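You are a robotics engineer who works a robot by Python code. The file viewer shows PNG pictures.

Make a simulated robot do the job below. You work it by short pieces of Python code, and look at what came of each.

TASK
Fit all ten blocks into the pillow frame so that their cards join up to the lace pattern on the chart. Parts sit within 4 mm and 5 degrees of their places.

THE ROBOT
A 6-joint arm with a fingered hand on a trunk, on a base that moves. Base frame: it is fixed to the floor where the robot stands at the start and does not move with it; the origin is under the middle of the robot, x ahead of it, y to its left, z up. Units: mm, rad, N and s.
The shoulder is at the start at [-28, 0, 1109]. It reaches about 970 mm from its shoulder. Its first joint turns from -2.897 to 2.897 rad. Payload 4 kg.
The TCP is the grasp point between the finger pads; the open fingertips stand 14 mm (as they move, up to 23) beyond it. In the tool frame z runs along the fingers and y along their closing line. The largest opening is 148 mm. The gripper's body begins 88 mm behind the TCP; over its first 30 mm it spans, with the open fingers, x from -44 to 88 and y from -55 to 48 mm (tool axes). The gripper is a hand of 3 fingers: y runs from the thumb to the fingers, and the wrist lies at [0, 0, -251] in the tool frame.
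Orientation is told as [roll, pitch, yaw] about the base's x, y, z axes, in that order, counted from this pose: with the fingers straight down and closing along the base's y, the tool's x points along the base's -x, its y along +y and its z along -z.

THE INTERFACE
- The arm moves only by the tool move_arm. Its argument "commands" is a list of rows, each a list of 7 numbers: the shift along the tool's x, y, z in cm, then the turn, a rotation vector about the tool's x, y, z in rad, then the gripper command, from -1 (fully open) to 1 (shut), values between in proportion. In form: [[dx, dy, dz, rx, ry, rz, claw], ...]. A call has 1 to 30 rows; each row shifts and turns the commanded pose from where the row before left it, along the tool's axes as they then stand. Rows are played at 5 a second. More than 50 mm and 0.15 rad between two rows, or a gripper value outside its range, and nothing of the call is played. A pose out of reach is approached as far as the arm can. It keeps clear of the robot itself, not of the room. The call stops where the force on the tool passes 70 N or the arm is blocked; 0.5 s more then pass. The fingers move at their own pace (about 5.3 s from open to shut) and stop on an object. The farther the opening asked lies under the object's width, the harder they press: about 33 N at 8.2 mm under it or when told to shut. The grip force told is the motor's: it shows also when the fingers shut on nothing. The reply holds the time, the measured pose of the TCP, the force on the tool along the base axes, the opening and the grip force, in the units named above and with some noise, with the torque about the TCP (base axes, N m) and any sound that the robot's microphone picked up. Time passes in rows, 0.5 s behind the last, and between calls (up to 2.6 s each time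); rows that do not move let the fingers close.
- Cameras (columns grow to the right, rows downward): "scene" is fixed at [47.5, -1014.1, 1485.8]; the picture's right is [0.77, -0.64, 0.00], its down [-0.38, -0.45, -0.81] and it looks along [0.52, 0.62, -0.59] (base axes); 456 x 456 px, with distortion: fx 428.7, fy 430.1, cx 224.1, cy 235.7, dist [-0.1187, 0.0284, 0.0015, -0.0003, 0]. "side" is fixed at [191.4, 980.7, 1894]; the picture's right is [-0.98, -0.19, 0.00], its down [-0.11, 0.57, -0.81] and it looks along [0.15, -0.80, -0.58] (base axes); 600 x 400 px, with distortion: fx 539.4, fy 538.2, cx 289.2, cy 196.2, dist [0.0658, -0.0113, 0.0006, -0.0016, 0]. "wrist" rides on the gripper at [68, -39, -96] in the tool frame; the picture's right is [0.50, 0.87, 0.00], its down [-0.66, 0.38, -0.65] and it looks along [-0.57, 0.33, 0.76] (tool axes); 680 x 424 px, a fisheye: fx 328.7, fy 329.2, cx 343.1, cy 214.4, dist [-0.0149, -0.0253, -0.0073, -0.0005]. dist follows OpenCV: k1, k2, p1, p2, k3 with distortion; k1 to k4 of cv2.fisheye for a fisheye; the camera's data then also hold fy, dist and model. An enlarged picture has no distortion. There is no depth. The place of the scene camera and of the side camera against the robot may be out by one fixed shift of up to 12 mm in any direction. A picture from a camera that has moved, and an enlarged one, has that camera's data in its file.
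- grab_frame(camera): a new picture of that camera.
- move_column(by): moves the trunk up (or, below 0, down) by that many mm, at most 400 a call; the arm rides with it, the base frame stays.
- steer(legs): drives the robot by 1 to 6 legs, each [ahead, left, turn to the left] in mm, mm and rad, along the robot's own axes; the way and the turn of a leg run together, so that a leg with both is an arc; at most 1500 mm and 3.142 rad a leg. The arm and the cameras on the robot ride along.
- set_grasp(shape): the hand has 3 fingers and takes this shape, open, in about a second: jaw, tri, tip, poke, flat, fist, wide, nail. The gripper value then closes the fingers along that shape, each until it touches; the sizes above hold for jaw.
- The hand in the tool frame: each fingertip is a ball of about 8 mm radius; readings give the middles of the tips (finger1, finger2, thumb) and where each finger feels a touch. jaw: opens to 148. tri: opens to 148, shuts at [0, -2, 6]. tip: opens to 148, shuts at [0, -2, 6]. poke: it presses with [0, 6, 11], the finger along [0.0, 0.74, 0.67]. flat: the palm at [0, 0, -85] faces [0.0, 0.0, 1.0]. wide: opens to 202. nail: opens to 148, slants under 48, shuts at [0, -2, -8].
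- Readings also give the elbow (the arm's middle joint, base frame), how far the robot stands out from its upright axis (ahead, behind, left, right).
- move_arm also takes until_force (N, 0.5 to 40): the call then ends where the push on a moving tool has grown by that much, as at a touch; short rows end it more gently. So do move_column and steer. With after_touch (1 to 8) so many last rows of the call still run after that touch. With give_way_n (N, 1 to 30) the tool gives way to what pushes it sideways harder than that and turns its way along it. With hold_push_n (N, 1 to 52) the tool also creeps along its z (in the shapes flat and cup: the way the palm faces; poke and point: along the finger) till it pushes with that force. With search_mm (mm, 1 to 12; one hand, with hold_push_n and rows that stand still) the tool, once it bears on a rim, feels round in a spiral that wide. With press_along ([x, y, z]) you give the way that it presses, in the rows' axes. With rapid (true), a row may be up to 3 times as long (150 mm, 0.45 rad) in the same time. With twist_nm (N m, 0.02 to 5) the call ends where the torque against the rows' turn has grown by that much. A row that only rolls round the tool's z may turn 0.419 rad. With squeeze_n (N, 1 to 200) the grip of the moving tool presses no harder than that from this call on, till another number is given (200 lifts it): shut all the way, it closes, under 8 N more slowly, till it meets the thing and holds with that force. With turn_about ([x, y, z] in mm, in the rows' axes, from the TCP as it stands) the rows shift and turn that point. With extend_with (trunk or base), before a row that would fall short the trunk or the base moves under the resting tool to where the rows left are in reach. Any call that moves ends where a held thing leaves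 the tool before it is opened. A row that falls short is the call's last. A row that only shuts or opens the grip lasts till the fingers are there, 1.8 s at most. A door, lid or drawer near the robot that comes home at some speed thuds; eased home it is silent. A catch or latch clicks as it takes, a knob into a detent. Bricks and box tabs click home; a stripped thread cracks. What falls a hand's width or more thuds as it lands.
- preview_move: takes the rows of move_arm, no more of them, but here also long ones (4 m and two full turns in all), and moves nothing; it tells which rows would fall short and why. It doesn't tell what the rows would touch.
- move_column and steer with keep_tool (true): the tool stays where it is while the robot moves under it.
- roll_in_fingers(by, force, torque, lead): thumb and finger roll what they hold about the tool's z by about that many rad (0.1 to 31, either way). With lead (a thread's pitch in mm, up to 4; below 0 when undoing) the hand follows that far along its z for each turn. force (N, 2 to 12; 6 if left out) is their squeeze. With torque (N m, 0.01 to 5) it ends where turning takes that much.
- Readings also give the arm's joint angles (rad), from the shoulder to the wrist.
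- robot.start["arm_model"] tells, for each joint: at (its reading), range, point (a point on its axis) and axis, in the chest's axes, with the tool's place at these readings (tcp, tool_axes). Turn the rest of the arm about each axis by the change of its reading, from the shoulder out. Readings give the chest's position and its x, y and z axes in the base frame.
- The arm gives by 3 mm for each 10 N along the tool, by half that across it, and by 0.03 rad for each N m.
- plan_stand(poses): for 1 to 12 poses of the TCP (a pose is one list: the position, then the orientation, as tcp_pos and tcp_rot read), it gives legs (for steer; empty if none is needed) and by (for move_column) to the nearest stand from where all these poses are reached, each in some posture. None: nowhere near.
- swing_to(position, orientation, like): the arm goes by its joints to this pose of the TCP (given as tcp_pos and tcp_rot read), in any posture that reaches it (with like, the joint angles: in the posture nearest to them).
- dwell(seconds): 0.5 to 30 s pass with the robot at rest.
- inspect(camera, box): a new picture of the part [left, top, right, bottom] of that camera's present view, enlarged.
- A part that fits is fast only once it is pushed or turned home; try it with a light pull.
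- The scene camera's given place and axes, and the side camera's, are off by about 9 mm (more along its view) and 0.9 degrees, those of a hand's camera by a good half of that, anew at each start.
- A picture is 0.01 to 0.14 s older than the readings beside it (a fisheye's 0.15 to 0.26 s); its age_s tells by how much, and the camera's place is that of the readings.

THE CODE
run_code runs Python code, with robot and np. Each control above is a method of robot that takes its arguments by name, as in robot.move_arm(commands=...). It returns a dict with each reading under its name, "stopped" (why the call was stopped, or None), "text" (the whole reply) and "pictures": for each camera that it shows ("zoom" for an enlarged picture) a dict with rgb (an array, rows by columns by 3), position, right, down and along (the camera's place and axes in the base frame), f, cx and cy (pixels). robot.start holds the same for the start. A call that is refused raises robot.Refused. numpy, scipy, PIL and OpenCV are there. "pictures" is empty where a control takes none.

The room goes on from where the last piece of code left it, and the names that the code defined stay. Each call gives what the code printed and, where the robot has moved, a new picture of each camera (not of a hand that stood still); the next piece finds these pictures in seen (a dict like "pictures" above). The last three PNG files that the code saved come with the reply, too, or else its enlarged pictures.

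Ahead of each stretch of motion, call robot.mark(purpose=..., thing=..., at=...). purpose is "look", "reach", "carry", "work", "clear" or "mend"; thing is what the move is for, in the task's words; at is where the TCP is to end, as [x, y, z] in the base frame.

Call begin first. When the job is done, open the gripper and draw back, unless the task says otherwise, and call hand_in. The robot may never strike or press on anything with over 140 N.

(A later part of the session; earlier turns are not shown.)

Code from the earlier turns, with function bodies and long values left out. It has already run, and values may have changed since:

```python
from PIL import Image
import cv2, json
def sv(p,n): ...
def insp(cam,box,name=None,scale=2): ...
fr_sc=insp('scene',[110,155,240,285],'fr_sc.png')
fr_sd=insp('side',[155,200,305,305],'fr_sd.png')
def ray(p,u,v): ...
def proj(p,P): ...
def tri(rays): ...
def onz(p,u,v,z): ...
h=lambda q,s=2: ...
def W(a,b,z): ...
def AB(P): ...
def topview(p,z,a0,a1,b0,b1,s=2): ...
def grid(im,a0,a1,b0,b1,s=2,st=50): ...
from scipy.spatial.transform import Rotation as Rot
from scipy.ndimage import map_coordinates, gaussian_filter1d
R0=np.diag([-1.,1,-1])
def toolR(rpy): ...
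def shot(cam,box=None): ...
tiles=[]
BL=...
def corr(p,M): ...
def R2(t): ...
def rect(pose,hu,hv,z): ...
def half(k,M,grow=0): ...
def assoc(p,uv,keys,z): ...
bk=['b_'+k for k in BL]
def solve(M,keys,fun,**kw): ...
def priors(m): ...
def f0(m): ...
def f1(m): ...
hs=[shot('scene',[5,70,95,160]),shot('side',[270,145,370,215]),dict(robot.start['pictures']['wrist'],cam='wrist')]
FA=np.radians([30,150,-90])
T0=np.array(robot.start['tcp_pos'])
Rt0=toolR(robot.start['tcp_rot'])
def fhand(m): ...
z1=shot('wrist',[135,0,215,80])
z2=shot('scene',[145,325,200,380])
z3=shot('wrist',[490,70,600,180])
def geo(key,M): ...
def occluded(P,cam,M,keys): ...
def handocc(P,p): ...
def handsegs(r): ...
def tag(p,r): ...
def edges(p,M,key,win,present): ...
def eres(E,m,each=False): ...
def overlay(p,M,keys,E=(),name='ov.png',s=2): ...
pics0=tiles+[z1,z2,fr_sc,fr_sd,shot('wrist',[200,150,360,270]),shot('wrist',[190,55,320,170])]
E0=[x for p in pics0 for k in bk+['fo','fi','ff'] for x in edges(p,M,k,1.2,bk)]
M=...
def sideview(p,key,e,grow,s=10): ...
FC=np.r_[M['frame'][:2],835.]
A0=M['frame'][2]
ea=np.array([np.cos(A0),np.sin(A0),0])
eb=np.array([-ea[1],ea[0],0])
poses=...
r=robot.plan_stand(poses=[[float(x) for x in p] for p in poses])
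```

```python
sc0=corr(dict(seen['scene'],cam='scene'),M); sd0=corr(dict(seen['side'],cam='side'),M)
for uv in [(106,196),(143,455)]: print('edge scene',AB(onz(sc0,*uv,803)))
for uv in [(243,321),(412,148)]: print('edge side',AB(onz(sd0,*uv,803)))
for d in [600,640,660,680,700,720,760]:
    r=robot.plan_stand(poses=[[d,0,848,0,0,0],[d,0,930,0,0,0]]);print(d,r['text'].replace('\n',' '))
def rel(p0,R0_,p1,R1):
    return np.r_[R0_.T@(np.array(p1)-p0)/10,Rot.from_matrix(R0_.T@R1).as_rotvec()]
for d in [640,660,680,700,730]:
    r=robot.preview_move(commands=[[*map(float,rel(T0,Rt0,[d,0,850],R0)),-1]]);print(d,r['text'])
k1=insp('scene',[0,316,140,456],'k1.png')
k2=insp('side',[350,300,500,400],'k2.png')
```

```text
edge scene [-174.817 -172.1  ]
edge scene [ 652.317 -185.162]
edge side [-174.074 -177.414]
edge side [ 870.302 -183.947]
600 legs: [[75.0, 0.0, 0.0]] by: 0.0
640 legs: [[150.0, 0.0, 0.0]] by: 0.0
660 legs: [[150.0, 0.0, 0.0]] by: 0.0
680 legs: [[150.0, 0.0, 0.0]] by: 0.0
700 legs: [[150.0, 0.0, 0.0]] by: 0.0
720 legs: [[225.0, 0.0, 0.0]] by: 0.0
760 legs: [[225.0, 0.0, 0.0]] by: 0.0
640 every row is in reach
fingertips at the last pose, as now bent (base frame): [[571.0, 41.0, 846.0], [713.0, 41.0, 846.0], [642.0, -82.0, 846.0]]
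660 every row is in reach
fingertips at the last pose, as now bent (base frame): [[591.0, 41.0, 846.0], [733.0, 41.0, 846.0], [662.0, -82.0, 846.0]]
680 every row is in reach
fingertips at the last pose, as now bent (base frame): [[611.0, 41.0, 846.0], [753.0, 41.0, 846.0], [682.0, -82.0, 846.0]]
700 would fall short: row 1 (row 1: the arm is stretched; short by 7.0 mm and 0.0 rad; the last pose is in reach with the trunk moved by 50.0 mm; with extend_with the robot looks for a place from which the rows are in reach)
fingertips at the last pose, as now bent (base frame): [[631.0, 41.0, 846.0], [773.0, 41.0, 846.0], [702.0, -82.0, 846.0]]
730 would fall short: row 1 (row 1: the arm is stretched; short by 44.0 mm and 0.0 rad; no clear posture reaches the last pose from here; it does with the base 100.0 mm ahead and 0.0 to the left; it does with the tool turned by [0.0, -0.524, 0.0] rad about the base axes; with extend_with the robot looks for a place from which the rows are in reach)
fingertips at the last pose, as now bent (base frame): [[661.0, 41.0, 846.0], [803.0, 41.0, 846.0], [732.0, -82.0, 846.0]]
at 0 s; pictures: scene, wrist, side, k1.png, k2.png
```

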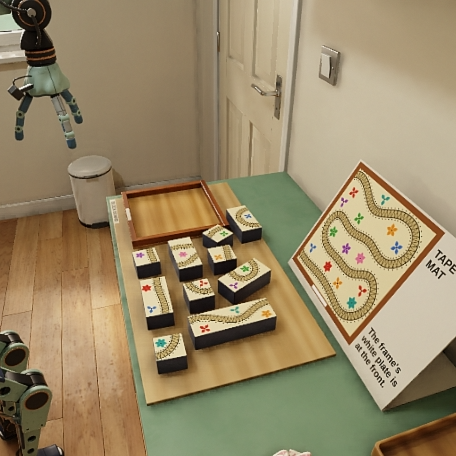

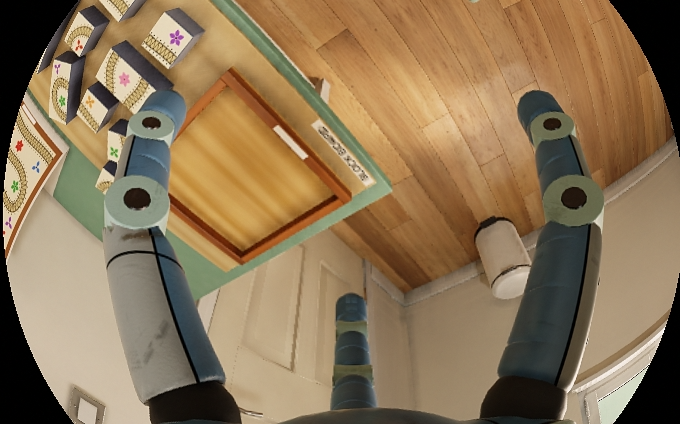

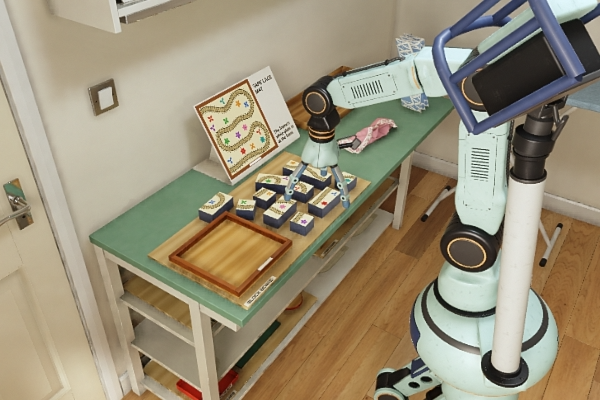

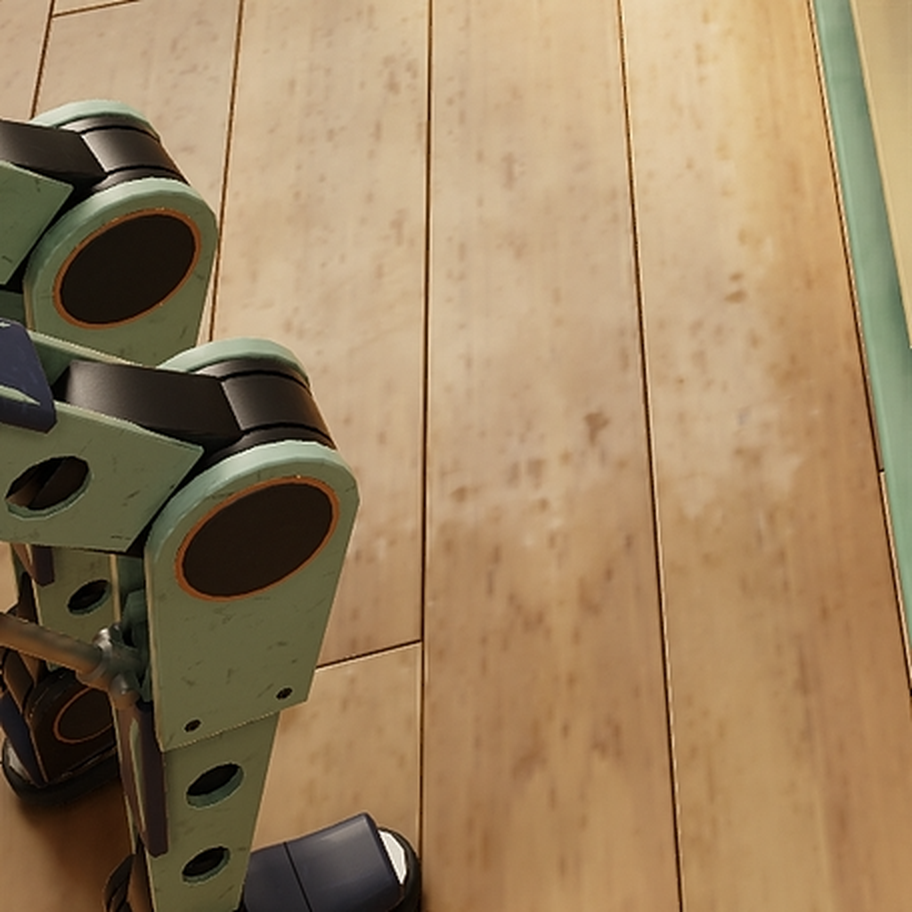

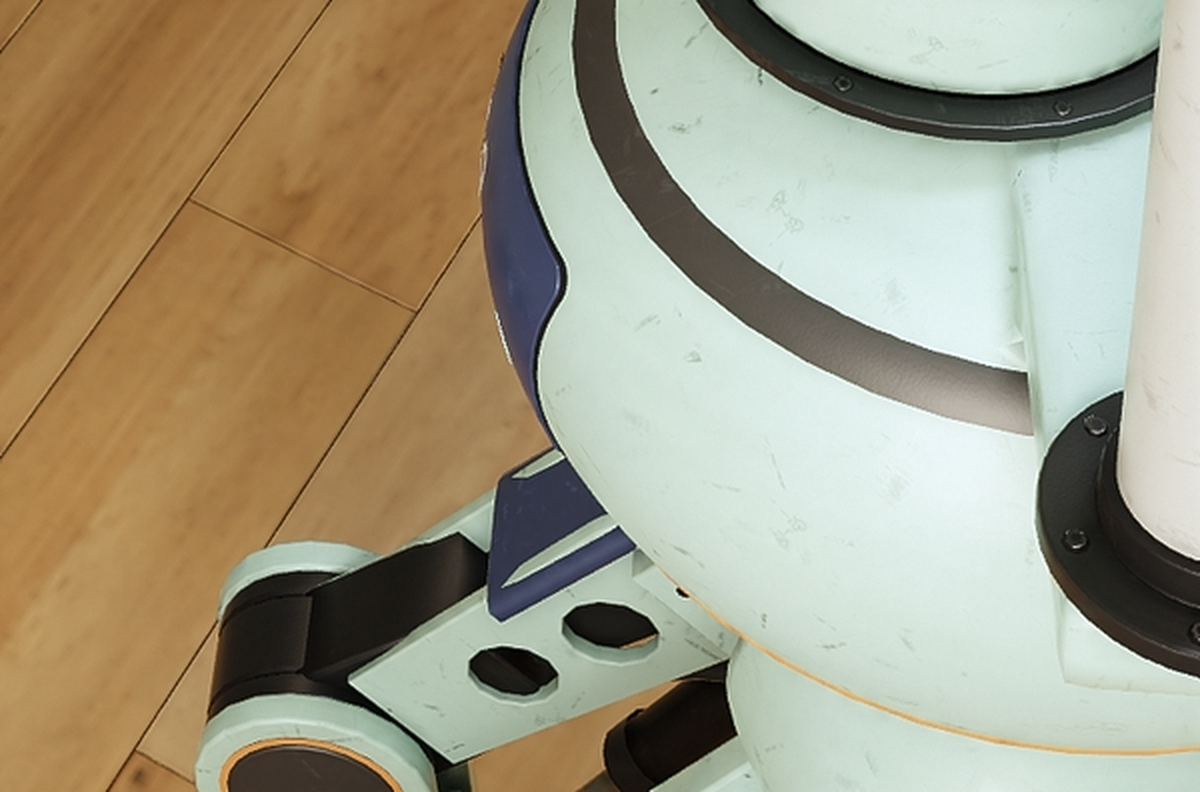

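```python
k1['cam']='scene';k2['cam']='side';q1=corr(k1,M);q2=corr(k2,M)
P,e=tri([ray(q1,*h((125,135))),ray(q2,*h((285,620)))]);print('left knee top',P,e)
for uv in [(358,485),(217,240)]: print('knee front',onz(q1,*h(uv),P[2]-45))
print('toe',onz(q1,*h((422,870)),15))
print('body front',onz(q2,*h((482,190)),780))
am=robot.start['arm_model']
def fk(qs,cp,ca):
    T=np.eye(4)
    for a,at,pt,ax in zip(qs,am['at'],am['point'],am['axis']):
        Rm=Rot.from_rotvec(np.array(ax)*(a-at)).as_matrix();D=np.eye(4);D[:3,:3]=Rm;D[:3,3]=np.array(pt)-Rm@pt;T=T@D
    C=np.array(ca).T
    return np.array(cp)+C@(T[:3,:3]@am['tcp']+T[:3,3]), C@T[:3,:3]@np.array(am['tool_axes']).T
r=robot.start;print(fk(r['joint angles'],r['chest position'],r['chest axes']))
for g in [0,-0.2]:
    print(robot.preview_move(commands=[[0,0,0.1,0,0,0,g]])['text'])
```

```text
left knee top [101.256 -19.911 537.546] [np.float64(3.696003756035172), np.float64(3.696003756035163)]
knee front [ 112.743 -232.639  492.546]
knee front [112.279 -64.06  492.546]
toe [  80.541 -111.99    15.   ]
body front [ 66.49  -20.145 780.   ]
(array([ 330.588, -102.76 , 1114.484]), array([[-1.   ,  0.   ,  0.001],
       [ 0.   ,  1.   ,  0.   ],
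       [-0.001,  0.   , -1.   ]]))
every row is in reach
fingertips at the last pose, as now bent (base frame): [[259.0, -62.0, 1108.0], [401.0, -62.0, 1108.0], [330.0, -185.0, 1108.0]]
every row is in reach
fingertips at the last pose, as now bent (base frame): [[259.0, -62.0, 1108.0], [401.0, -62.0, 1108.0], [330.0, -185.0, 1108.0]]
at 0 s; pictures: scene, wrist, side
```

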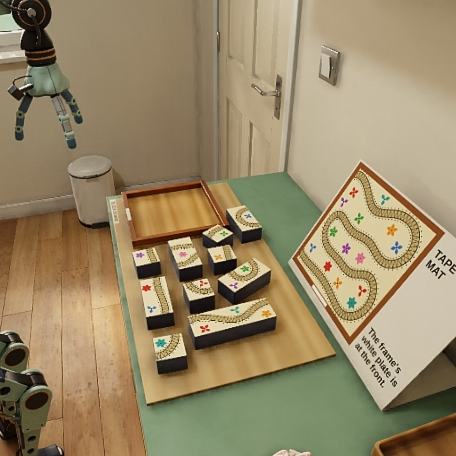

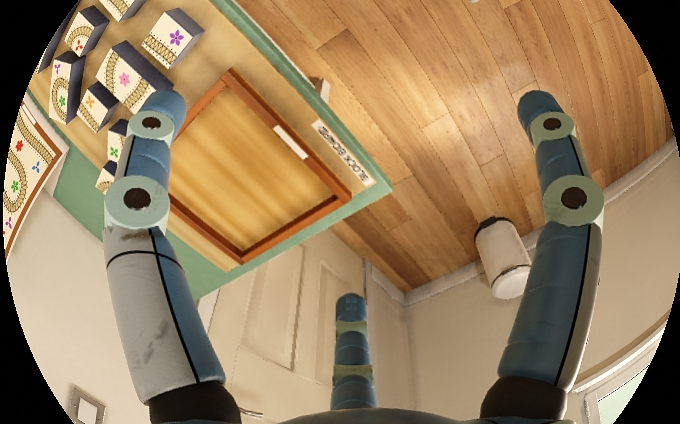

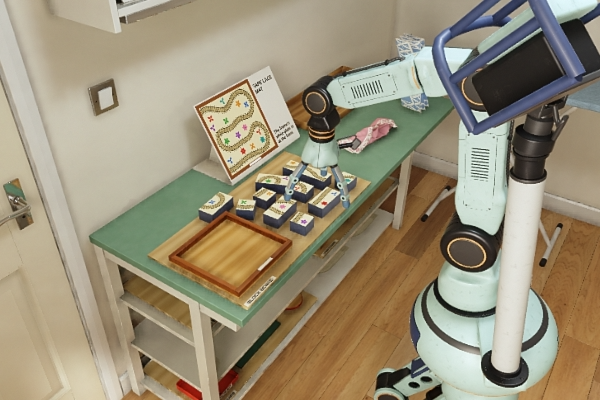

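```python
tgt=W(190,-440,0)[:2]; w=A0+np.pi/2
V=np.array([[np.sin(w),-(1-np.cos(w))],[1-np.cos(w),np.sin(w)]])/w
leg=np.linalg.solve(V,tgt); at=np.r_[tgt+R2(w)@T0[:2],T0[2]]
print(tgt,leg,w,at)
robot.mark(purpose='reach',thing='the blocks and the pillow frame',at=[float(x) for x in at])
last=robot.steer(legs=[[float(leg[0]),float(leg[1]),float(w)]])
print(last['text'],list(last['pictures']))
```

```text
[ 103.541 -155.724] [ 133.352 -132.889] -0.40070960580449566 [ 366.078 -378.912 1113.4  ]
t: 2.2
tcp_pos: [367.8, -380.7, 1113.8]
tcp_rot: [-0.001, 0.001, -0.404]
force: [0.1, 0.0, 0.7]
moment: [-0.03, -0.01, 0.01]
finger_gap: 147.8
grasp_force: 0.1
shape: jaw
fingertips: [[70.1, 41.3, 6.6], [-70.3, 41.2, 6.2], [-0.6, -82.1, 6.0]]
joint angles: [0.314, -0.12, 0.0, 2.005, 0.051, 1.117, -1.904]
elbow: [124.5, -163.3, 1481.1]
trunk travel left (down, up): [-260.0, 56.0]
robot x, y, heading: [103.5, -152.8, -0.401]
stands out: [413.0, 287.0, 357.0, 260.0]
chest position: [51.0, -133.2, 1113.7]
chest axes: [[0.9105, -0.3867, -0.1464], [0.391, 0.9204, 0.0003], [0.1347, -0.0575, 0.9892]] []
at 2 s; pictures: scene, wrist, side
```

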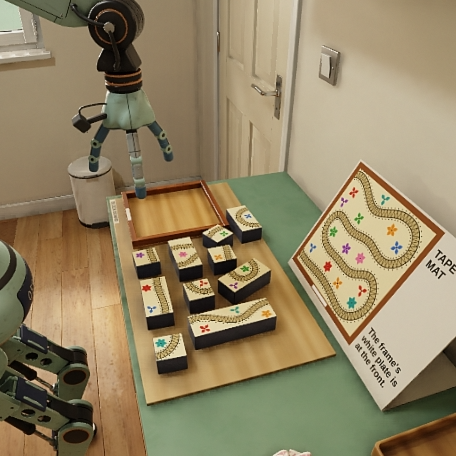

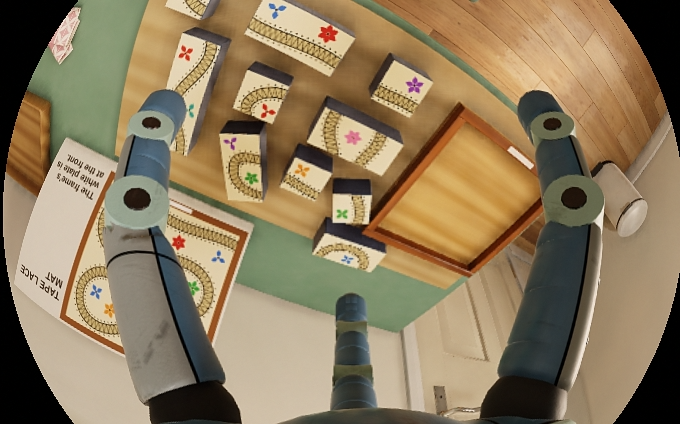

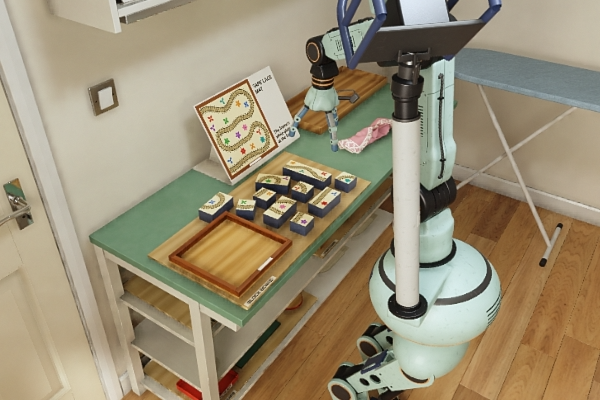

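```python
wp=seen['wrist'];T1=np.array(last['tcp_pos']);Rt1=toolR(last['tcp_rot'])
print('cam in tool',(wp['position']-T1)@Rt1, wp['right']@Rt1, wp['down']@Rt1, wp['along']@Rt1)
for i in range(2):
    r=robot.grab_frame(camera='wrist');p=list(r['pictures'].values())[0];print(p['position'],p['along'],[k for k in r if k not in('pictures',)])
wp0=robot.start['pictures']['wrist']
CAMP=(wp0['position']-T0)@Rt0; CAMR=Rt0.T@np.stack([wp0['right'],wp0['down'],wp0['along']],1); U,_,Vt=np.linalg.svd(CAMR);CAMR=U@Vt
ST={}
def corr(p,M):
    c=M['c_'+p['cam']]
    if p['cam']=='wrist' and p.get('sid') is not None:
        s=M['s_%d'%p['sid']];Rt=toolR(s[3:]);Rc=Rt@CAMR;pos=s[:3]+Rt@CAMP
    else:
        if 'Rc' not in p:
            U,_,Vt=np.linalg.svd(np.stack([p['right'],p['down'],p['along']],1)); p['Rc']=U@Vt
        Rc=p['Rc'];pos=np.array(p['position'])
    q=dict(p);q['position']=pos+Rc@c[:3];q['right'],q['down'],q['along']=(Rc@Rot.from_rotvec(c[3:]).as_matrix()).T
    return q
def station(r):
    i=len(ST);ST[i]={k:v for k,v in r.items() if k!='pictures'};M['s_%d'%i]=np.r_[r['tcp_pos'],r['tcp_rot']].astype(float);return i
def sprior(m,ids,sp=0.6,sr=0.002):
    return np.concatenate([(m['s_%d'%i]-np.r_[ST[i]['tcp_pos'],ST[i]['tcp_rot']])/np.r_[[sp]*3,[sr]*3] for i in ids])
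s0=station(robot.start)
for p in pics0+hs: p['sid']=0
s1=station(last)
def shots(sid,lst):
    out=[]
    for cam,box in lst:
        p=shot(cam,box);p['sid']=sid;tag(p,ST[sid]);out.append(p)
    return out
pics1=shots(s1,[('wrist',[160,0,320,160]),('wrist',[280,10,440,170]),('wrist',[210,110,390,280]),('wrist',[360,95,550,285]),('side',[265,150,365,217]),('side',[260,180,360,247])])
_fh=fhand
def fhand2(m):
    global T0,Rt0
    sv_=(T0,Rt0);T0=m['s_0'][:3];Rt0=toolR(m['s_0'][3:]);o=_fh(m);T0,Rt0=sv_;return o
FK_=['fo','fi','ff']
for win in (7,2.5,1.2):
    E1=[x for p in pics1 for k in bk+(FK_ if win<3 else []) for x in edges(p,M,k,win if p['cam']=='wrist' else 1.2,bk)]
    M,s=solve(M,['s_1'],lambda m:np.r_[eres(E1,m),sprior(m,[1],5,0.02)],loss='soft_l1')
    print(len(E1),np.sqrt(np.mean(s.fun**2)),M['s_1']-np.r_[last['tcp_pos'],last['tcp_rot']])
EA=E0+E1
M,s=solve(M,list(M.keys()),lambda m:np.r_[eres(EA,m),fhand2(m),priors(m),sprior(m,ST),m['bdim'][3]-m['bdim'][2]-8],loss='soft_l1',max_nfev=20)
print(np.sqrt(np.mean(s.fun**2)),sprior(M,ST))
for k,v in M.items(): print(k,v)
overlay(pics1[2],M,bk+FK_,E1,'o1.png',1.5);overlay(pics1[3],M,bk+FK_,E1,'o2.png',1.5)
```

```text
cam in tool [ 67.99  -38.693 -96.493] [ 0.501  0.865 -0.001] [-0.655  0.379 -0.654] [-0.565  0.328  0.757]
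[ 290.2 -389.5 1210.4] [ 0.648  0.079 -0.758] ['stopped', 'text', 'taken']
[ 290.2 -389.5 1210.4] [ 0.648  0.079 -0.758] ['stopped', 'text', 'taken']
102 0.6306220532951013 [-1.422  3.46  -0.568 -0.002  0.001  0.002]
127 0.9810401139036509 [-1.408  3.268 -0.529 -0.001  0.001  0.002]
127 0.772479460681511 [-1.422  3.252 -0.518 -0.001  0.001  0.002]
0.7979513204745309 [ 0.758 -0.462  0.384  0.192 -0.689 -0.147 -0.72   0.522 -0.286 -0.412 -0.155  1.011]
b_L [ 435.618 -582.094   -0.377]
b_B [ 689.371 -336.488   -3.475]
b_G [ 539.925 -504.835   -4.693]
b_g [ 593.045 -346.102   -3.063]
b_P [ 483.676 -355.386   -0.366]
b_p [ 404.383 -310.905    1.222]
b_r [ 431.986 -477.458   -3.506]
b_R [ 351.553 -435.719    1.136]
b_o [ 548.648 -415.616    1.187]
b_t [ 296.733 -565.156   -0.453]
frame [ 585.623 -153.186   -1.971]
fdim [127.915 113.811 832.737 815.487 114.053]
bdim [ 56.812   2.45  847.802 855.802]
c_scene [-0.935 15.463 -1.71   0.003  0.008  0.   ]
c_side [-1.537  3.766  6.248 -0.006 -0.005 -0.008]
c_wrist [-3.273 -0.041 -5.534 -0.001 -0.004  0.002]
hub [ 66.662 -48.418   8.929  78.531 -16.29    8.226]
s_0 [ 329.255 -103.377 1113.63    -0.002    0.001   -0.   ]
s_1 [ 367.368 -380.387 1113.628   -0.002    0.001   -0.402]
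at 2 s; pictures: o1.png, o2.png
```

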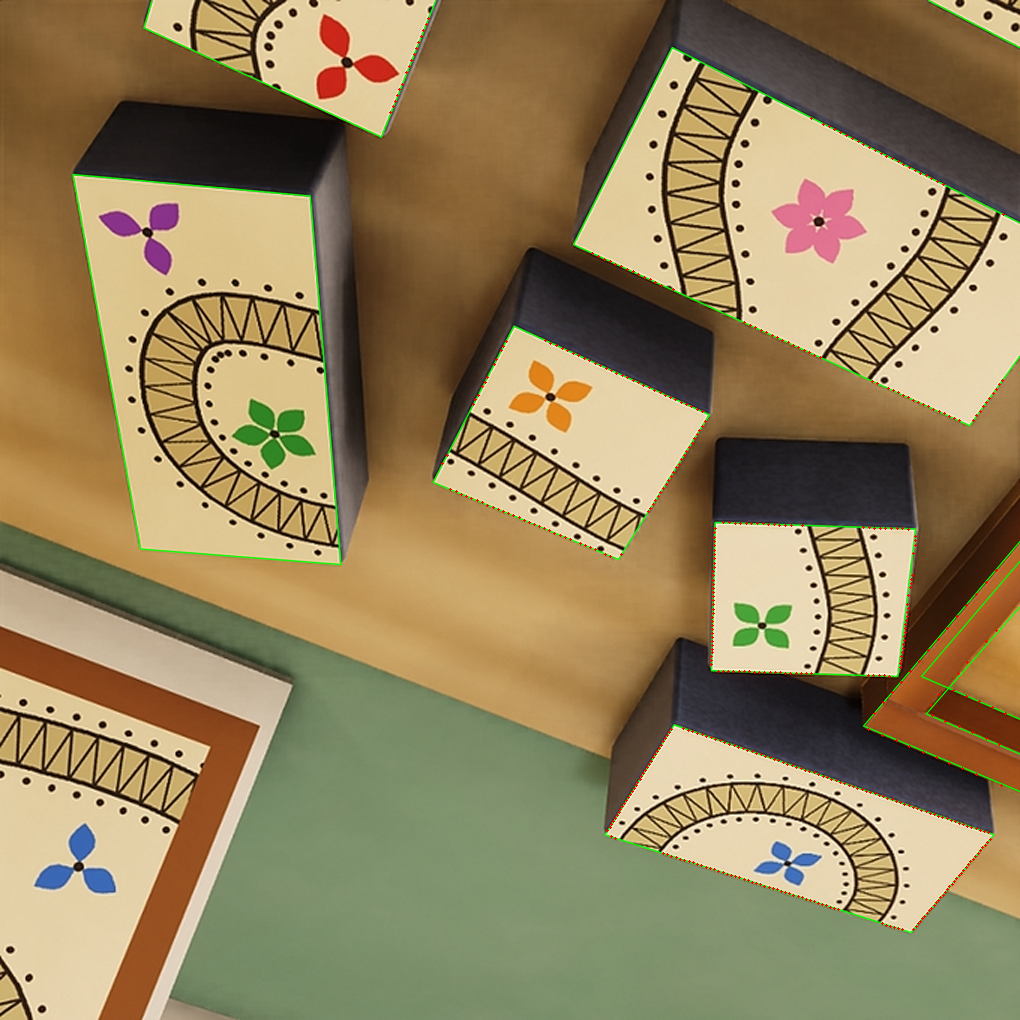

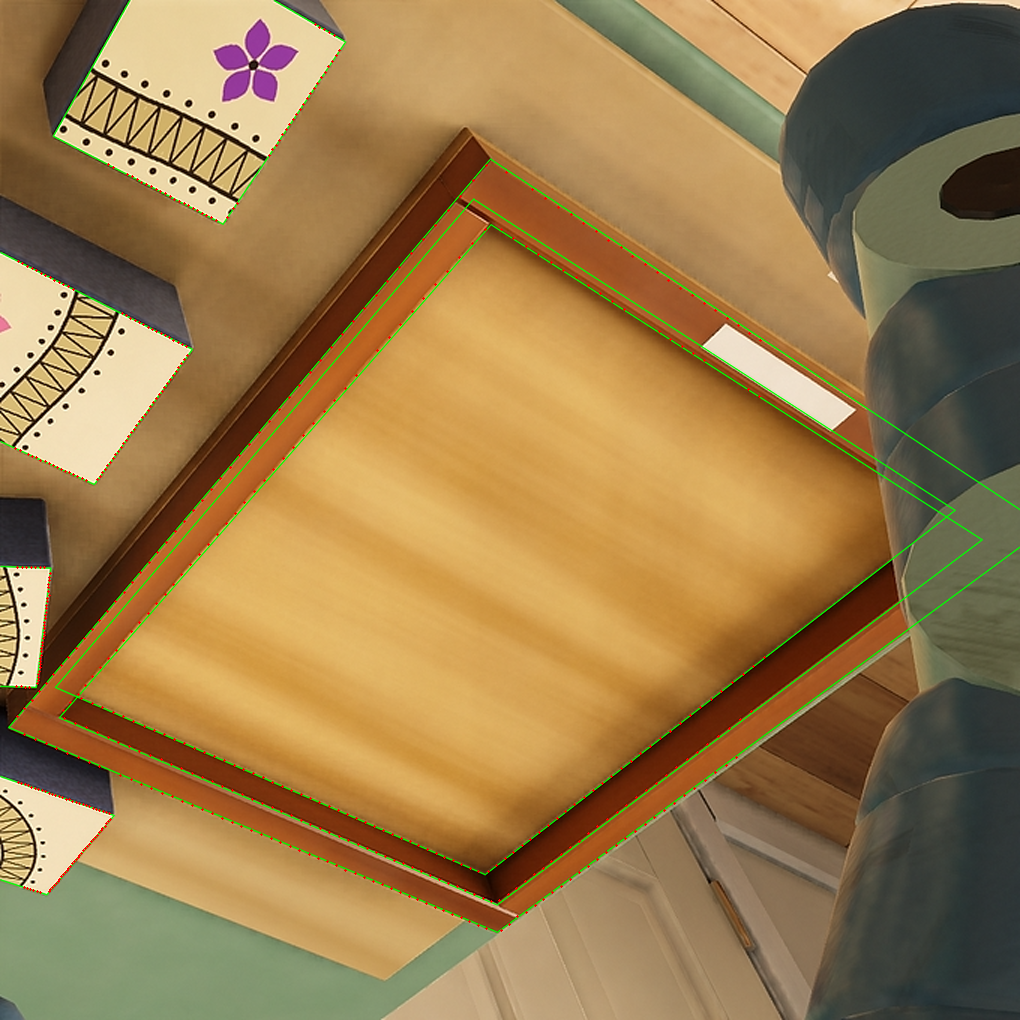

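```python
import inspect as _i
def setframe():
    global FC,A0,ea,eb
    FC=np.r_[M['frame'][:2],M['fdim'][2]]; A0=M['frame'][2]; ea=np.array([np.cos(A0),np.sin(A0),0]); eb=np.array([-ea[1],ea[0],0])
setframe()
cmd=np.array([367.4,-380.4,1113.6,0,0,-0.402]); grip=-1.0
def gval(r): return float(np.clip(1-2*(2*(r-8))/148,-1,1))
def torows(poses,gs):
    rows=[];p=cmd
    for q,g in zip(poses,gs):
        rows.append([*map(float,rel(p[:3],toolR(p[3:]),q[:3],toolR(q[3:]))),float(g)]);p=q
    return rows
def ease(n,acc=0.25):
    t=(np.arange(n)+0.5)/n; v=np.sin(np.pi/2*np.minimum(1,np.minimum(t,1-t)/acc)); s=np.cumsum(v); return s/s[-1]
def sstep(x): x=np.clip(x,0,1);return x*x*(3-2*x)
def path(goal,zs=None,vmax=36,wmax=0.145,start=None,acc=0.2,nmin=3):
    """flowing path; with zs it rises to that height first and comes down at the end"""
    p0=(cmd if start is None else start).copy(); goal=np.array(goal,float); u=np.linspace(0,1,1001)
    if zs is None: P=p0+np.outer(u,goal-p0)
    else:
        up=max(zs-p0[2],0);dn=max(zs-goal[2],0);D=max(np.linalg.norm(goal[:2]-p0[:2]),abs(goal[5]-p0[5])/wmax*vmax)
        a=p0.copy();a[2]+=up;b=goal.copy();b[2]+=dn
        kn=np.cumsum([0,up*1.6+1e-6,D,dn*1.6+1e-6]);tot=kn[-1];pad=18
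        ss=np.linspace(-2*pad,tot+2*pad,1001)
        P=np.stack([np.interp(ss,kn,[p0[j],a[j],b[j],goal[j]]) for j in range(6)],1)
        P=gaussian_filter1d(P,pad/(ss[1]-ss[0]),axis=0,mode='nearest',truncate=2.0);P[0]=p0;P[-1]=goal
    d=np.diff(P,axis=0); cost=np.maximum(np.linalg.norm(d[:,:3]*[1,1,1.6],axis=1)/vmax,np.linalg.norm(d[:,3:],axis=1)/wmax)+1e-9
    c=np.r_[0,np.cumsum(cost)];n=max(nmin,int(np.ceil(c[-1])))
    while np.diff(np.r_[0,ease(n,acc)]).max()*c[-1]>1: n+=1
    s=ease(n,acc)*c[-1]
    return np.stack([np.interp(s,c,P[:,j]) for j in range(6)],1)
LOG=[]
def play(poses,gs=None,**kw):
    global cmd,grip,last
    if gs is None: gs=grip
    if np.isscalar(gs): gs=[gs]*len(poses)
    r=robot.move_arm(commands=torows(poses,gs),**kw)
    cmd=np.array(poses[-1],float).copy();grip=gs[-1];last=r
    d=np.r_[r['tcp_pos'],r['tcp_rot']]-cmd;d[5]=(d[5]+np.pi)%(2*np.pi)-np.pi
    LOG.append((cmd.copy(),{k:v for k,v in r.items() if k!='pictures'}))
    skip=('joint angles','elbow','trunk travel','robot x','stands out','chest axes','shape')
    print(' | '.join(l for l in r['text'].split('\n') if not l.startswith(skip)));print('  stopped',r['stopped'],'meas-cmd',d,'q',r['joint angles'])
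    return r
def prev(poses):
    print(len(poses),'rows:',robot.preview_move(commands=torows(poses,[grip]*len(poses)))['text'].split('\n')[0])
def yaw_of(theta): return A0+np.radians(theta)+np.pi/2
def grasp_pose(k,th_place,th_pick,off,depth,side=0):
    b=M['b_'+k]; d=b[2]+np.radians(th_place); psi=d+np.pi/2; psi+=2*np.pi*np.round((yaw_of(th_pick)-psi)/(2*np.pi))
    assert abs(psi-yaw_of(th_pick))<0.3
    e=np.array([np.cos(d),np.sin(d)]); xy=b[:2]-off*e+side*np.array([-e[1],e[0]])
    return np.r_[xy,M['bdim'][2]-depth+6,0,0,psi]
def clearance(pose,r,keys):
    Rt=toolR(pose[3:]);out=[]
    for a in FA:
        P=pose[:3]+Rt@np.array([r*np.cos(a),r*np.sin(a),6]);ds=[]
        for k in keys+['frame']:
            v=M[k];o=np.abs((P[:2]-v[:2])@R2(v[2]))
            if k=='frame':
                dxy=max(np.linalg.norm(np.maximum(o-M['fdim'][0],0)),M['fdim'][1]-o.max());dz=max(0,P[2]-M['fdim'][2]-0.5)
            else: dxy=np.linalg.norm(np.maximum(o-half(k[2],M,0.65),0));dz=max(0,P[2]-geo(k,M)[0,2])
            ds.append((round(float(np.hypot(dxy,dz)-8),1),k))
        out.append(sorted(ds)[:2])
    return out
gp=grasp_pose('B',0,-86,12,7,side=2);print(gp,clearance(gp,56,bk))
hv=gp.copy();hv[2]+=45
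ps=path(hv);prev(ps)
robot.mark(purpose='reach',thing='block with the four-petal blue flower',at=[float(x) for x in gp[:3]])
r=play(ps,gval(56))
```

```text
[ 700.056 -342.304  846.802    0.       0.      -1.904] [[(4.2, 'b_B'), (68.2, 'frame')], [(4.2, 'b_B'), (83.3, 'b_g')], [(1.3, 'frame'), (8.2, 'b_B')]]
16 rows: every row is in reach
t: 5.7 | tcp_pos: [700.4, -341.6, 892.6] | tcp_rot: [-0.003, 0.002, -1.909] | force: [0.9, -0.4, 0.6] | moment: [0.0, 0.0, -0.01] | finger_gap: 94.5 | grasp_force: 0.1 | fingertips: [[47.1, 27.8, 6.3], [-48.0, 28.8, 6.2], [0.2, -56.4, 5.5]] | joints allow a turn about the tool's z of: [2.967, -2.967] | chest position: [51.1, -133.1, 1113.6]
  stopped None meas-cmd [ 0.344  0.704  0.798 -0.003  0.002 -0.005] q [-0.096, 0.848, 0.0, 1.094, -0.01, 1.056, 0.035]
at 6 s; pictures: scene, wrist, side
```

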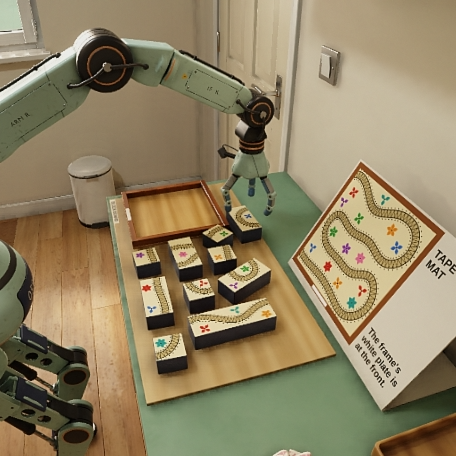

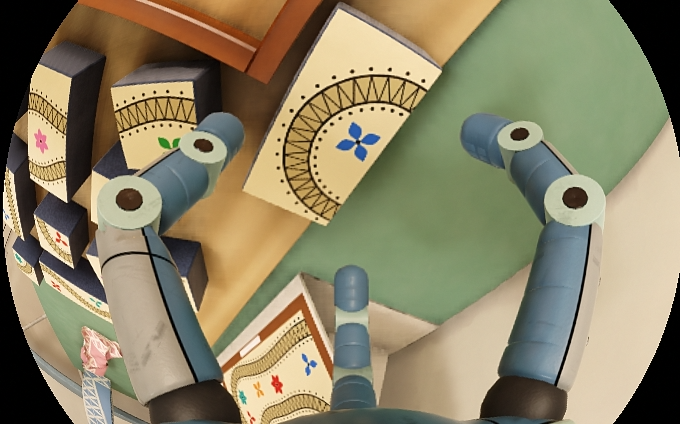

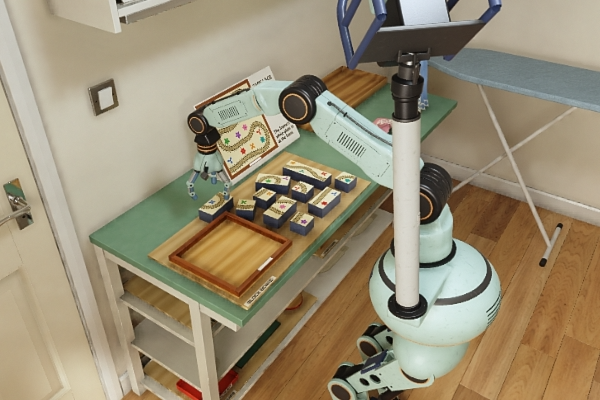

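```python
def edges(p,M,key,win,present):
    q=corr(p,M); C=geo(key,M); im=p['rgb'].astype(np.float32); Hh,Ww=im.shape[:2]; out=[]
    card=key[0]!='f'
    for e in range(4):
        A,B=C[e],C[(e+1)%4]; Ln=np.linalg.norm(B-A); t=np.arange(2,Ln-1.9,1.2 if card else 3)/Ln
        P=A+np.outer(t,B-A); nrm=(A+B)/2-C.mean(0); nrm/=np.linalg.norm(nrm)
        if key=='ff' and (q['position']-A)@nrm>-10: continue
        uv=proj(q,P); ok=(uv[:,0]>10)&(uv[:,0]<Ww-10)&(uv[:,1]>10)&(uv[:,1]<Hh-10)&((P-q['position'])@q['along']>10)
        if ok.sum()<4: continue
        ok&=~occluded(P,q['position'],M,[k for k in present if k!=key])&~handocc(P,q)
        if ok.sum()<4: continue
        P=P[ok];uv=uv[ok]; d=uv[-1]-uv[0]; d/=np.linalg.norm(d); n=np.array([-d[1],d[0]])
        sc_=(proj(q,P+nrm)-uv)@n
        if sc_.mean()<0: n=-n;sc_=-sc_
        w=max(win*sc_.mean(),2.0); ss=np.arange(-w-4,w+4.01,0.25); xy=uv[:,None]+ss[None,:,None]*n
        pr=np.stack([map_coordinates(im[...,c],[xy[...,1],xy[...,0]],order=1,mode='nearest') for c in range(3)],2)
        g=gaussian_filter1d(pr,3,axis=1,order=1)*4
        if card:
            ins=np.roll(pr,11,axis=1); cream=(ins[...,2]>105)&(ins[...,1]>140)&(ins[...,2]>0.60*ins[...,0])&(ins[...,0]>ins[...,2])&(ins[...,0]>ins[...,1]-4)
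            gm=-(g[...,2]*0.6+g[...,1]*0.4); sc2=gm*cream
        else: gm=np.linalg.norm(g,axis=2); sc2=gm
        pts=[]
        for u,a,b in zip(uv,gm,sc2):
            j=16+np.argmax(b[16:-16])
            if b[j]<(9 if card else 5) or a[j]<a[j-1] or a[j]<a[j+1]: continue
            dj=0.5*(a[j-1]-a[j+1])/(a[j-1]-2*a[j]+a[j+1]-1e-9); pts.append(u+n*(ss[j]+dj*0.25))
        if len(pts)<5: continue
        pts=np.array(pts); x=pts@d;y=pts@n; best=None; rng=np.random.default_rng(0)
        for _ in range(60):
            i,j=rng.integers(len(x),size=2)
            if abs(x[i]-x[j])<1: continue
            k=(y[i]-y[j])/(x[i]-x[j])
            if abs(k)>0.2: continue
            inl=np.abs(y-y[i]-k*(x-x[i]))<0.6
            if best is None or inl.sum()>best.sum(): best=inl
        if best is None or best.sum()<max(5,0.2*len(uv)): continue
        out.append((p,key,e,pts[best],sc_.mean()))
    return out
RAW={c:dict(robot.start['pictures'][c],cam=c) for c in ['scene','side','wrist']}
def boxfor(cam,P,sid,mar=10):
    p=dict(RAW[cam],sid=sid);uv=proj(corr(p,M),P);Hh,Ww=p['rgb'].shape[:2]
    return (cam,[max(0,uv[:,0].min()-mar),max(0,uv[:,1].min()-mar),min(Ww,uv[:,0].max()+mar),min(Hh,uv[:,1].max()+mar)])
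WB=[('wrist',[230,0,460,230]),('wrist',[110,10,290,190]),('wrist',[400,10,580,190]),('wrist',[230,150,460,380])]
s2=station(last)
pics2=shots(s2,WB[:2]+[('wrist',[20,40,130,260]),('scene',[205,160,295,250]),('side',[170,150,270,225])])
for win in (6,2.5,1.2):
    E2=[x for p in pics2 for k in bk+(FK_ if win<3 else []) for x in edges(p,M,k,win if p['cam']=='wrist' else 1.2,bk)]
    M,s=solve(M,['s_2'],lambda m:np.r_[eres(E2,m),sprior(m,[2],5,0.02)],loss='soft_l1')
    print(len(E2),np.sqrt(np.mean(s.fun**2)),M['s_2']-np.r_[last['tcp_pos'],last['tcp_rot']])
EA=[x for p in pics0+pics1+pics2 for k in bk+FK_ for x in edges(p,M,k,1.2,bk)]
def fullfit(n=12):
    global M
    M,s=solve(M,list(M.keys()),lambda m:np.r_[eres(EA,m),fhand2(m),priors(m),sprior(m,[0],1.5,0.003),sprior(m,list(ST)[1:]),m['bdim'][3]-m['bdim'][2]-8],loss='soft_l1',max_nfev=n)
    print(np.sqrt(np.mean(s.fun**2)));print(sprior(M,ST).reshape(-1,6));setframe()
fullfit()
for k,v in M.items(): print(k,v)
overlay(pics2[0],M,bk+FK_,EA,'o1.png',1.5);overlay(pics2[3],M,bk+FK_,EA,'o2.png',2)
```

```text
63 0.464445128770714 [ 0.649 -0.534 -1.447  0.    -0.007  0.008]
92 0.5943674287884754 [ 0.658 -0.514 -1.444  0.    -0.007  0.008]
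92 0.5958035843778134 [ 0.657 -0.515 -1.444  0.    -0.007  0.008]
0.7764312686936645
[[ 2.236 -1.806  0.915  0.03  -0.25  -0.941]
 [-0.13   1.018  0.258 -0.43   0.075  0.233]
 [-0.138 -0.496 -0.302  0.046 -3.128  3.094]]
b_L [ 435.814 -580.922   -0.377]
b_B [ 688.8   -336.443   -3.476]
b_G [ 539.764 -504.057   -4.694]
b_g [ 592.803 -346.02    -3.064]
b_P [ 483.847 -355.165   -0.367]
b_p [ 404.902 -310.804    1.221]
b_r [ 432.264 -476.701   -3.507]
b_R [ 352.184 -435.085    1.135]
b_o [ 548.519 -415.197    1.187]
b_t [ 297.491 -563.958   -0.453]
frame [ 585.515 -153.861   -1.972]
fdim [127.428 113.354 834.129 816.964 113.644]
bdim [ 56.594   2.46  849.127 857.127]
c_scene [-1.931 14.573  1.776  0.003  0.009  0.001]
c_side [-2.74   2.638 11.768 -0.006 -0.004 -0.007]
c_wrist [-3.251 -0.045 -4.814 -0.001 -0.004  0.002]
hub [ 66.346 -48.157   8.789  78.176 -16.145   8.06 ]
s_0 [ 330.142 -104.184 1113.949   -0.002    0.002   -0.002]
s_1 [ 367.722 -380.089 1113.955   -0.002    0.001   -0.404]
s_2 [ 700.317 -341.898  892.419   -0.003   -0.004   -1.903]
at 6 s; pictures: o1.png, o2.png
```

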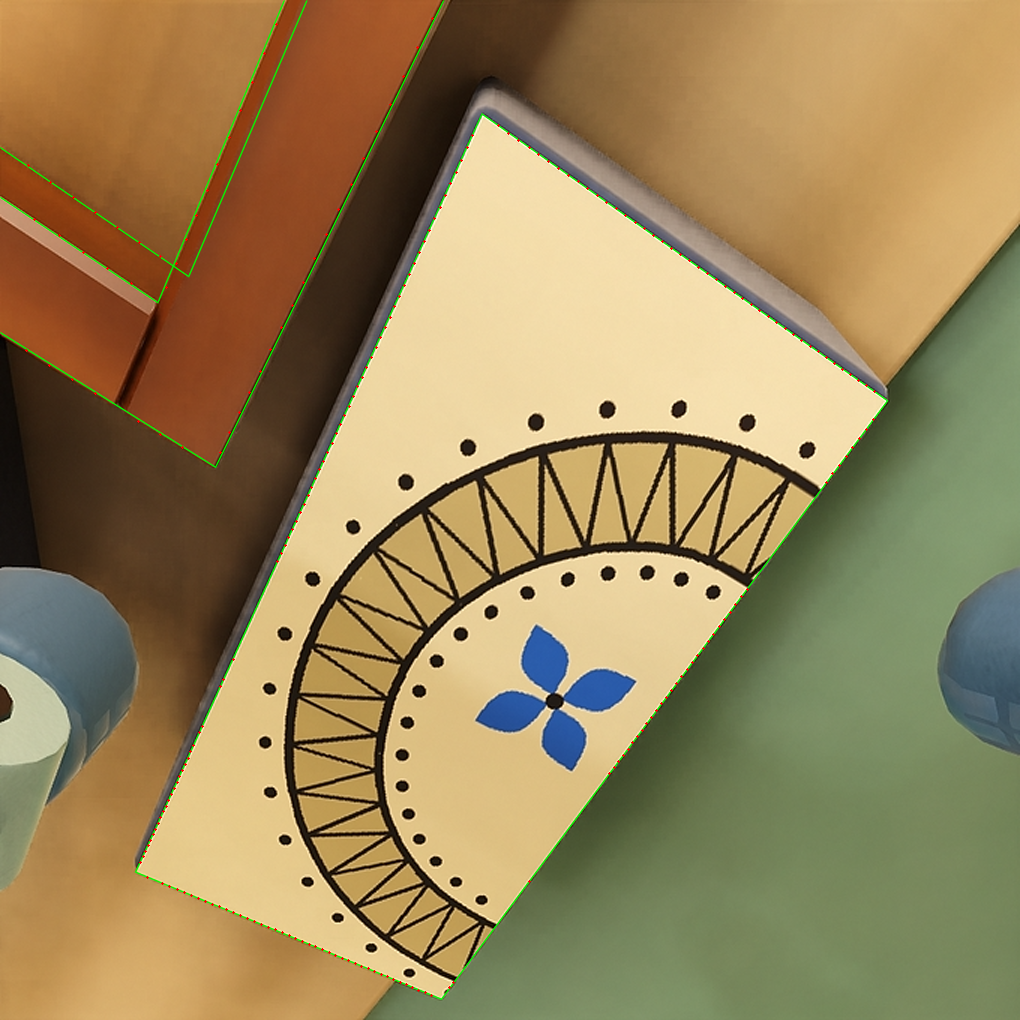

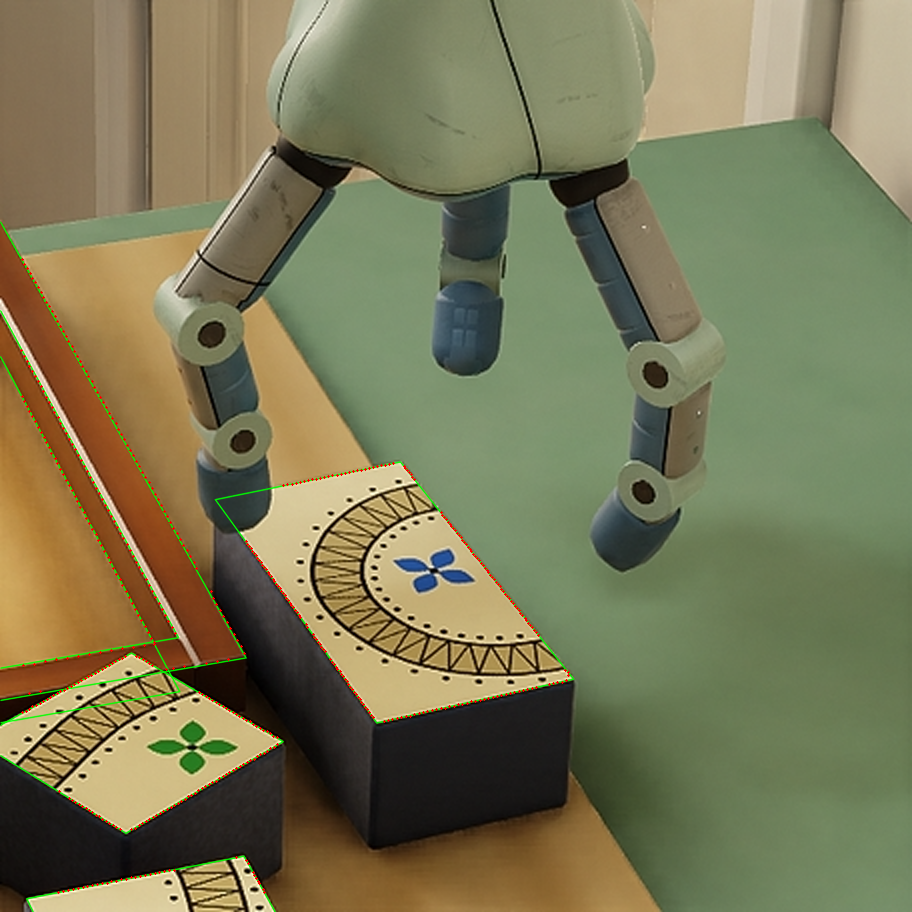

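```python
gp=grasp_pose('B',0,-86,12,7,side=4);print(gp,clearance(gp,56,bk))
ps=list(path(gp,vmax=22));n=len(ps)
r=play(ps,gval(56))
if r['stopped'] is None and abs(r['force'][2])<4:
    r=play([gp]*2,1.0,squeeze_n=10)
```

```text
[ 698.826 -344.156  848.127    0.       0.      -1.905] [[(4.3, 'b_B'), (68.3, 'frame')], [(4.3, 'b_B'), (83.1, 'b_g')], [(2.4, 'frame'), (8.3, 'b_B')]]
t: 6.9 | tcp_pos: [699.2, -344.2, 847.7] | tcp_rot: [-0.002, 0.004, -1.908] | force: [-0.6, 0.5, 0.1] | moment: [0.0, 0.02, 0.0] | finger_gap: 94.5 | grasp_force: 0.0 | fingertips: [[47.1, 27.8, 6.3], [-48.0, 28.8, 6.2], [0.2, -56.4, 5.5]] | joints allow a turn about the tool's z of: [2.967, -2.967] | chest position: [51.1, -133.1, 1113.6]
  stopped None meas-cmd [ 0.374 -0.044 -0.427 -0.002  0.004 -0.003] q [-0.091, 0.911, 0.0, 1.107, -0.01, 0.981, 0.03]
t: 9.0 | tcp_pos: [699.3, -344.2, 848.1] | tcp_rot: [-0.002, 0.004, -1.909] | force: [0.9, 0.5, 0.2] | mean force: [0.04, -0.09, -0.07] | moment: [-0.01, -0.03, 0.0] | finger_gap: 67.4 | grasp_force: 9.9 | fingertips: [[28.9, 20.7, 4.9], [-28.0, 19.6, 4.8], [-0.2, -47.1, 5.7]] | touch: [[29.0, 14.0, 4.8], [-28.3, 14.7, 4.9], [-0.4, -42.3, 5.7]] | joints allow a turn about the tool's z of: [2.967, -2.967] | chest position: [51.1, -133.1, 1113.6]
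  stopped None meas-cmd [ 0.474 -0.044 -0.027 -0.002  0.004 -0.004] q [-0.091, 0.909, 0.0, 1.108, -0.01, 0.979, 0.03]
at 9 s; pictures: scene, wrist, side
```

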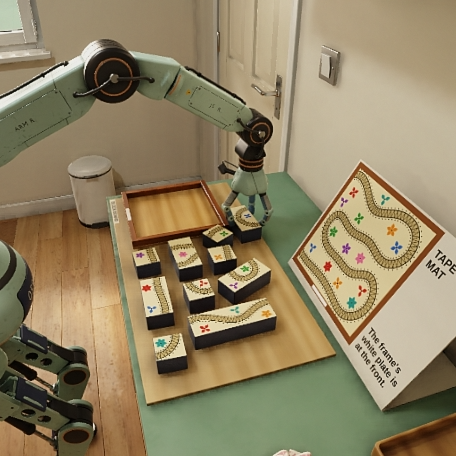

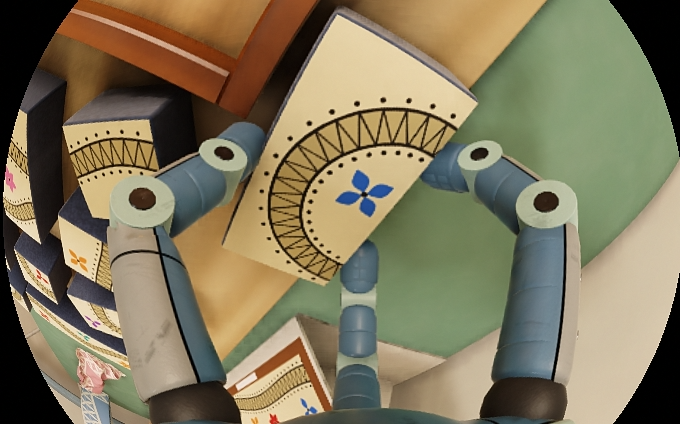

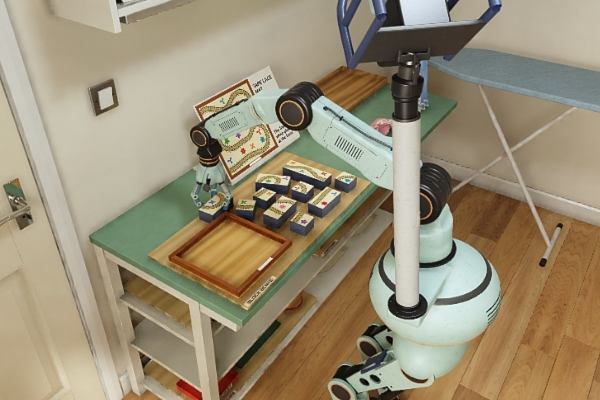

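```python
present=list(bk)
def wrap(a): return (a+np.pi)%(2*np.pi)-np.pi
def look(free=(),held=None,wins=(4,2,1.0),fixed=True,show=True,frame_free=False):
    """localise the hand, refit the blocks named in free, and the held one (6 dof)"""
    global M,PICS,EL,SID
    sid=station(last);SID=sid;sk='s_%d'%sid
    M[sk]=0.5*(M[sk]+np.r_[cmd[:5],M[sk][5]+wrap(cmd[5]-M[sk][5])])
    lst=list(WB);fk_=list(free)+([held] if held else [])
    if fixed and fk_:
        for k in fk_[-1:] if len(fk_)<3 else [None]:
            P=np.vstack([geo(k,M) for k in fk_]);lst+=[boxfor('scene',P,sid,14),boxfor('side',P,sid,14)]
    PICS=shots(sid,lst);keys=present+([held] if held else [])
    if frame_free: fk_=fk_+['frame']
    m0=dict(M)
    for win in wins:
        EL=[x for p in PICS for k in keys+(FK_ if win<3 else []) for x in edges(p,M,k,win if k in fk_ else min(win,1.5 if k[0]=='i' else 3),keys)]
        M,s=solve(M,[sk]+fk_,lambda m:np.concatenate([eres(EL,m),sprior(m,[sid],0.8,0.004)]+[(m[k]-m0[k])/np.array([10,10,0.2,10,0.2,0.2])[:len(m[k])] for k in fk_]),loss='soft_l1',max_nfev=30)
    d=M[sk]-cmd;d[5]=wrap(d[5])
    rs=eres(EL,M,each=True)
    print('edges',len(EL),'rms',np.sqrt(np.mean(s.fun**2)).round(2),'vis-cmd',d)
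    for k in fk_:
        v=M[k];info=[(x[0]['cam'][:2],x[2],round(float(r.mean()),2)) for x,r in zip(EL,rs) if x[1]==k]
        print(' ',k,'ab',AB(v).round(2),'ang',round(np.degrees(wrap(v[2]-A0)),2),('z %.2f tilt %s'%(v[3],np.degrees(v[4:]).round(2)) if len(v)>3 else ''),'n',len(info),'worst',sorted(info,key=lambda t:-abs(t[2]))[:2])
    bad={}
    for x,r in zip(EL,rs):
        if x[1] not in fk_: bad.setdefault(x[1],[]).append(abs(r.mean()))
    print('  others',{k:(len(v),round(float(np.median(v)),2)) for k,v in bad.items()})
    if show:
        overlay(PICS[0],M,keys+FK_,EL,'o1.png',1)
        if len(PICS)>4:
            overlay(PICS[4],M,keys+FK_,EL,'_a.png',1);overlay(PICS[5],M,keys+FK_,EL,'_b.png',1)
            import os
            ims=[Image.open(n) for n in('o1.png','_a.png','_b.png')];o=Image.new('RGB',(1280,860));o.paste(ims[0],(0,0));o.paste(ims[1],(680,0));o.paste(ims[2],(680,458));o.save('o1.png');os.remove('_a.png');os.remove('_b.png')
def take(k):
    present.remove('b_'+k);M['h_'+k]=np.r_[M['b_'+k],M['bdim'][2],0,0]
def Rblock(v): return Rot.from_rotvec([v[4],v[5],0]).as_matrix()@Rot.from_rotvec([0,0,v[2]]).as_matrix()
def inhand(k):
    s=M['s_%d'%SID];Rt=toolR(s[3:]);v=M['h_'+k];return Rt.T@(v[[0,1,3]]-s[:3]),Rt.T@Rblock(v)
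print(AB(M['b_B']),np.degrees(M['b_B'][2]-A0))
take('B');look(held='h_B');print(inhand('B'))
zz=insp('scene',[215,180,285,250],'z1.png')
```

```text
[127.746 166.388] -86.14919719879467
edges 42 rms 0.69 vis-cmd [ 0.508  0.921 -0.318 -0.001  0.004 -0.002]
  h_B ab [127.21 165.73] ang -85.96 z 849.46 tilt [-0.34 -0.37] n 14 worst [('si', 3, -0.14), ('sc', 0, 0.07)]
  others {'fo': (6, 0.46), 'fi': (7, 0.18), 'b_g': (9, 0.03), 'ff': (4, 0.04), 'b_o': (2, 0.12)}
(array([  3.525, -12.809,  -1.621]), array([[-0.005, -1.   ,  0.008],
       [-1.   ,  0.005, -0.009],
       [ 0.009, -0.008, -1.   ]]))
at 9 s; pictures: o1.png, z1.png
```

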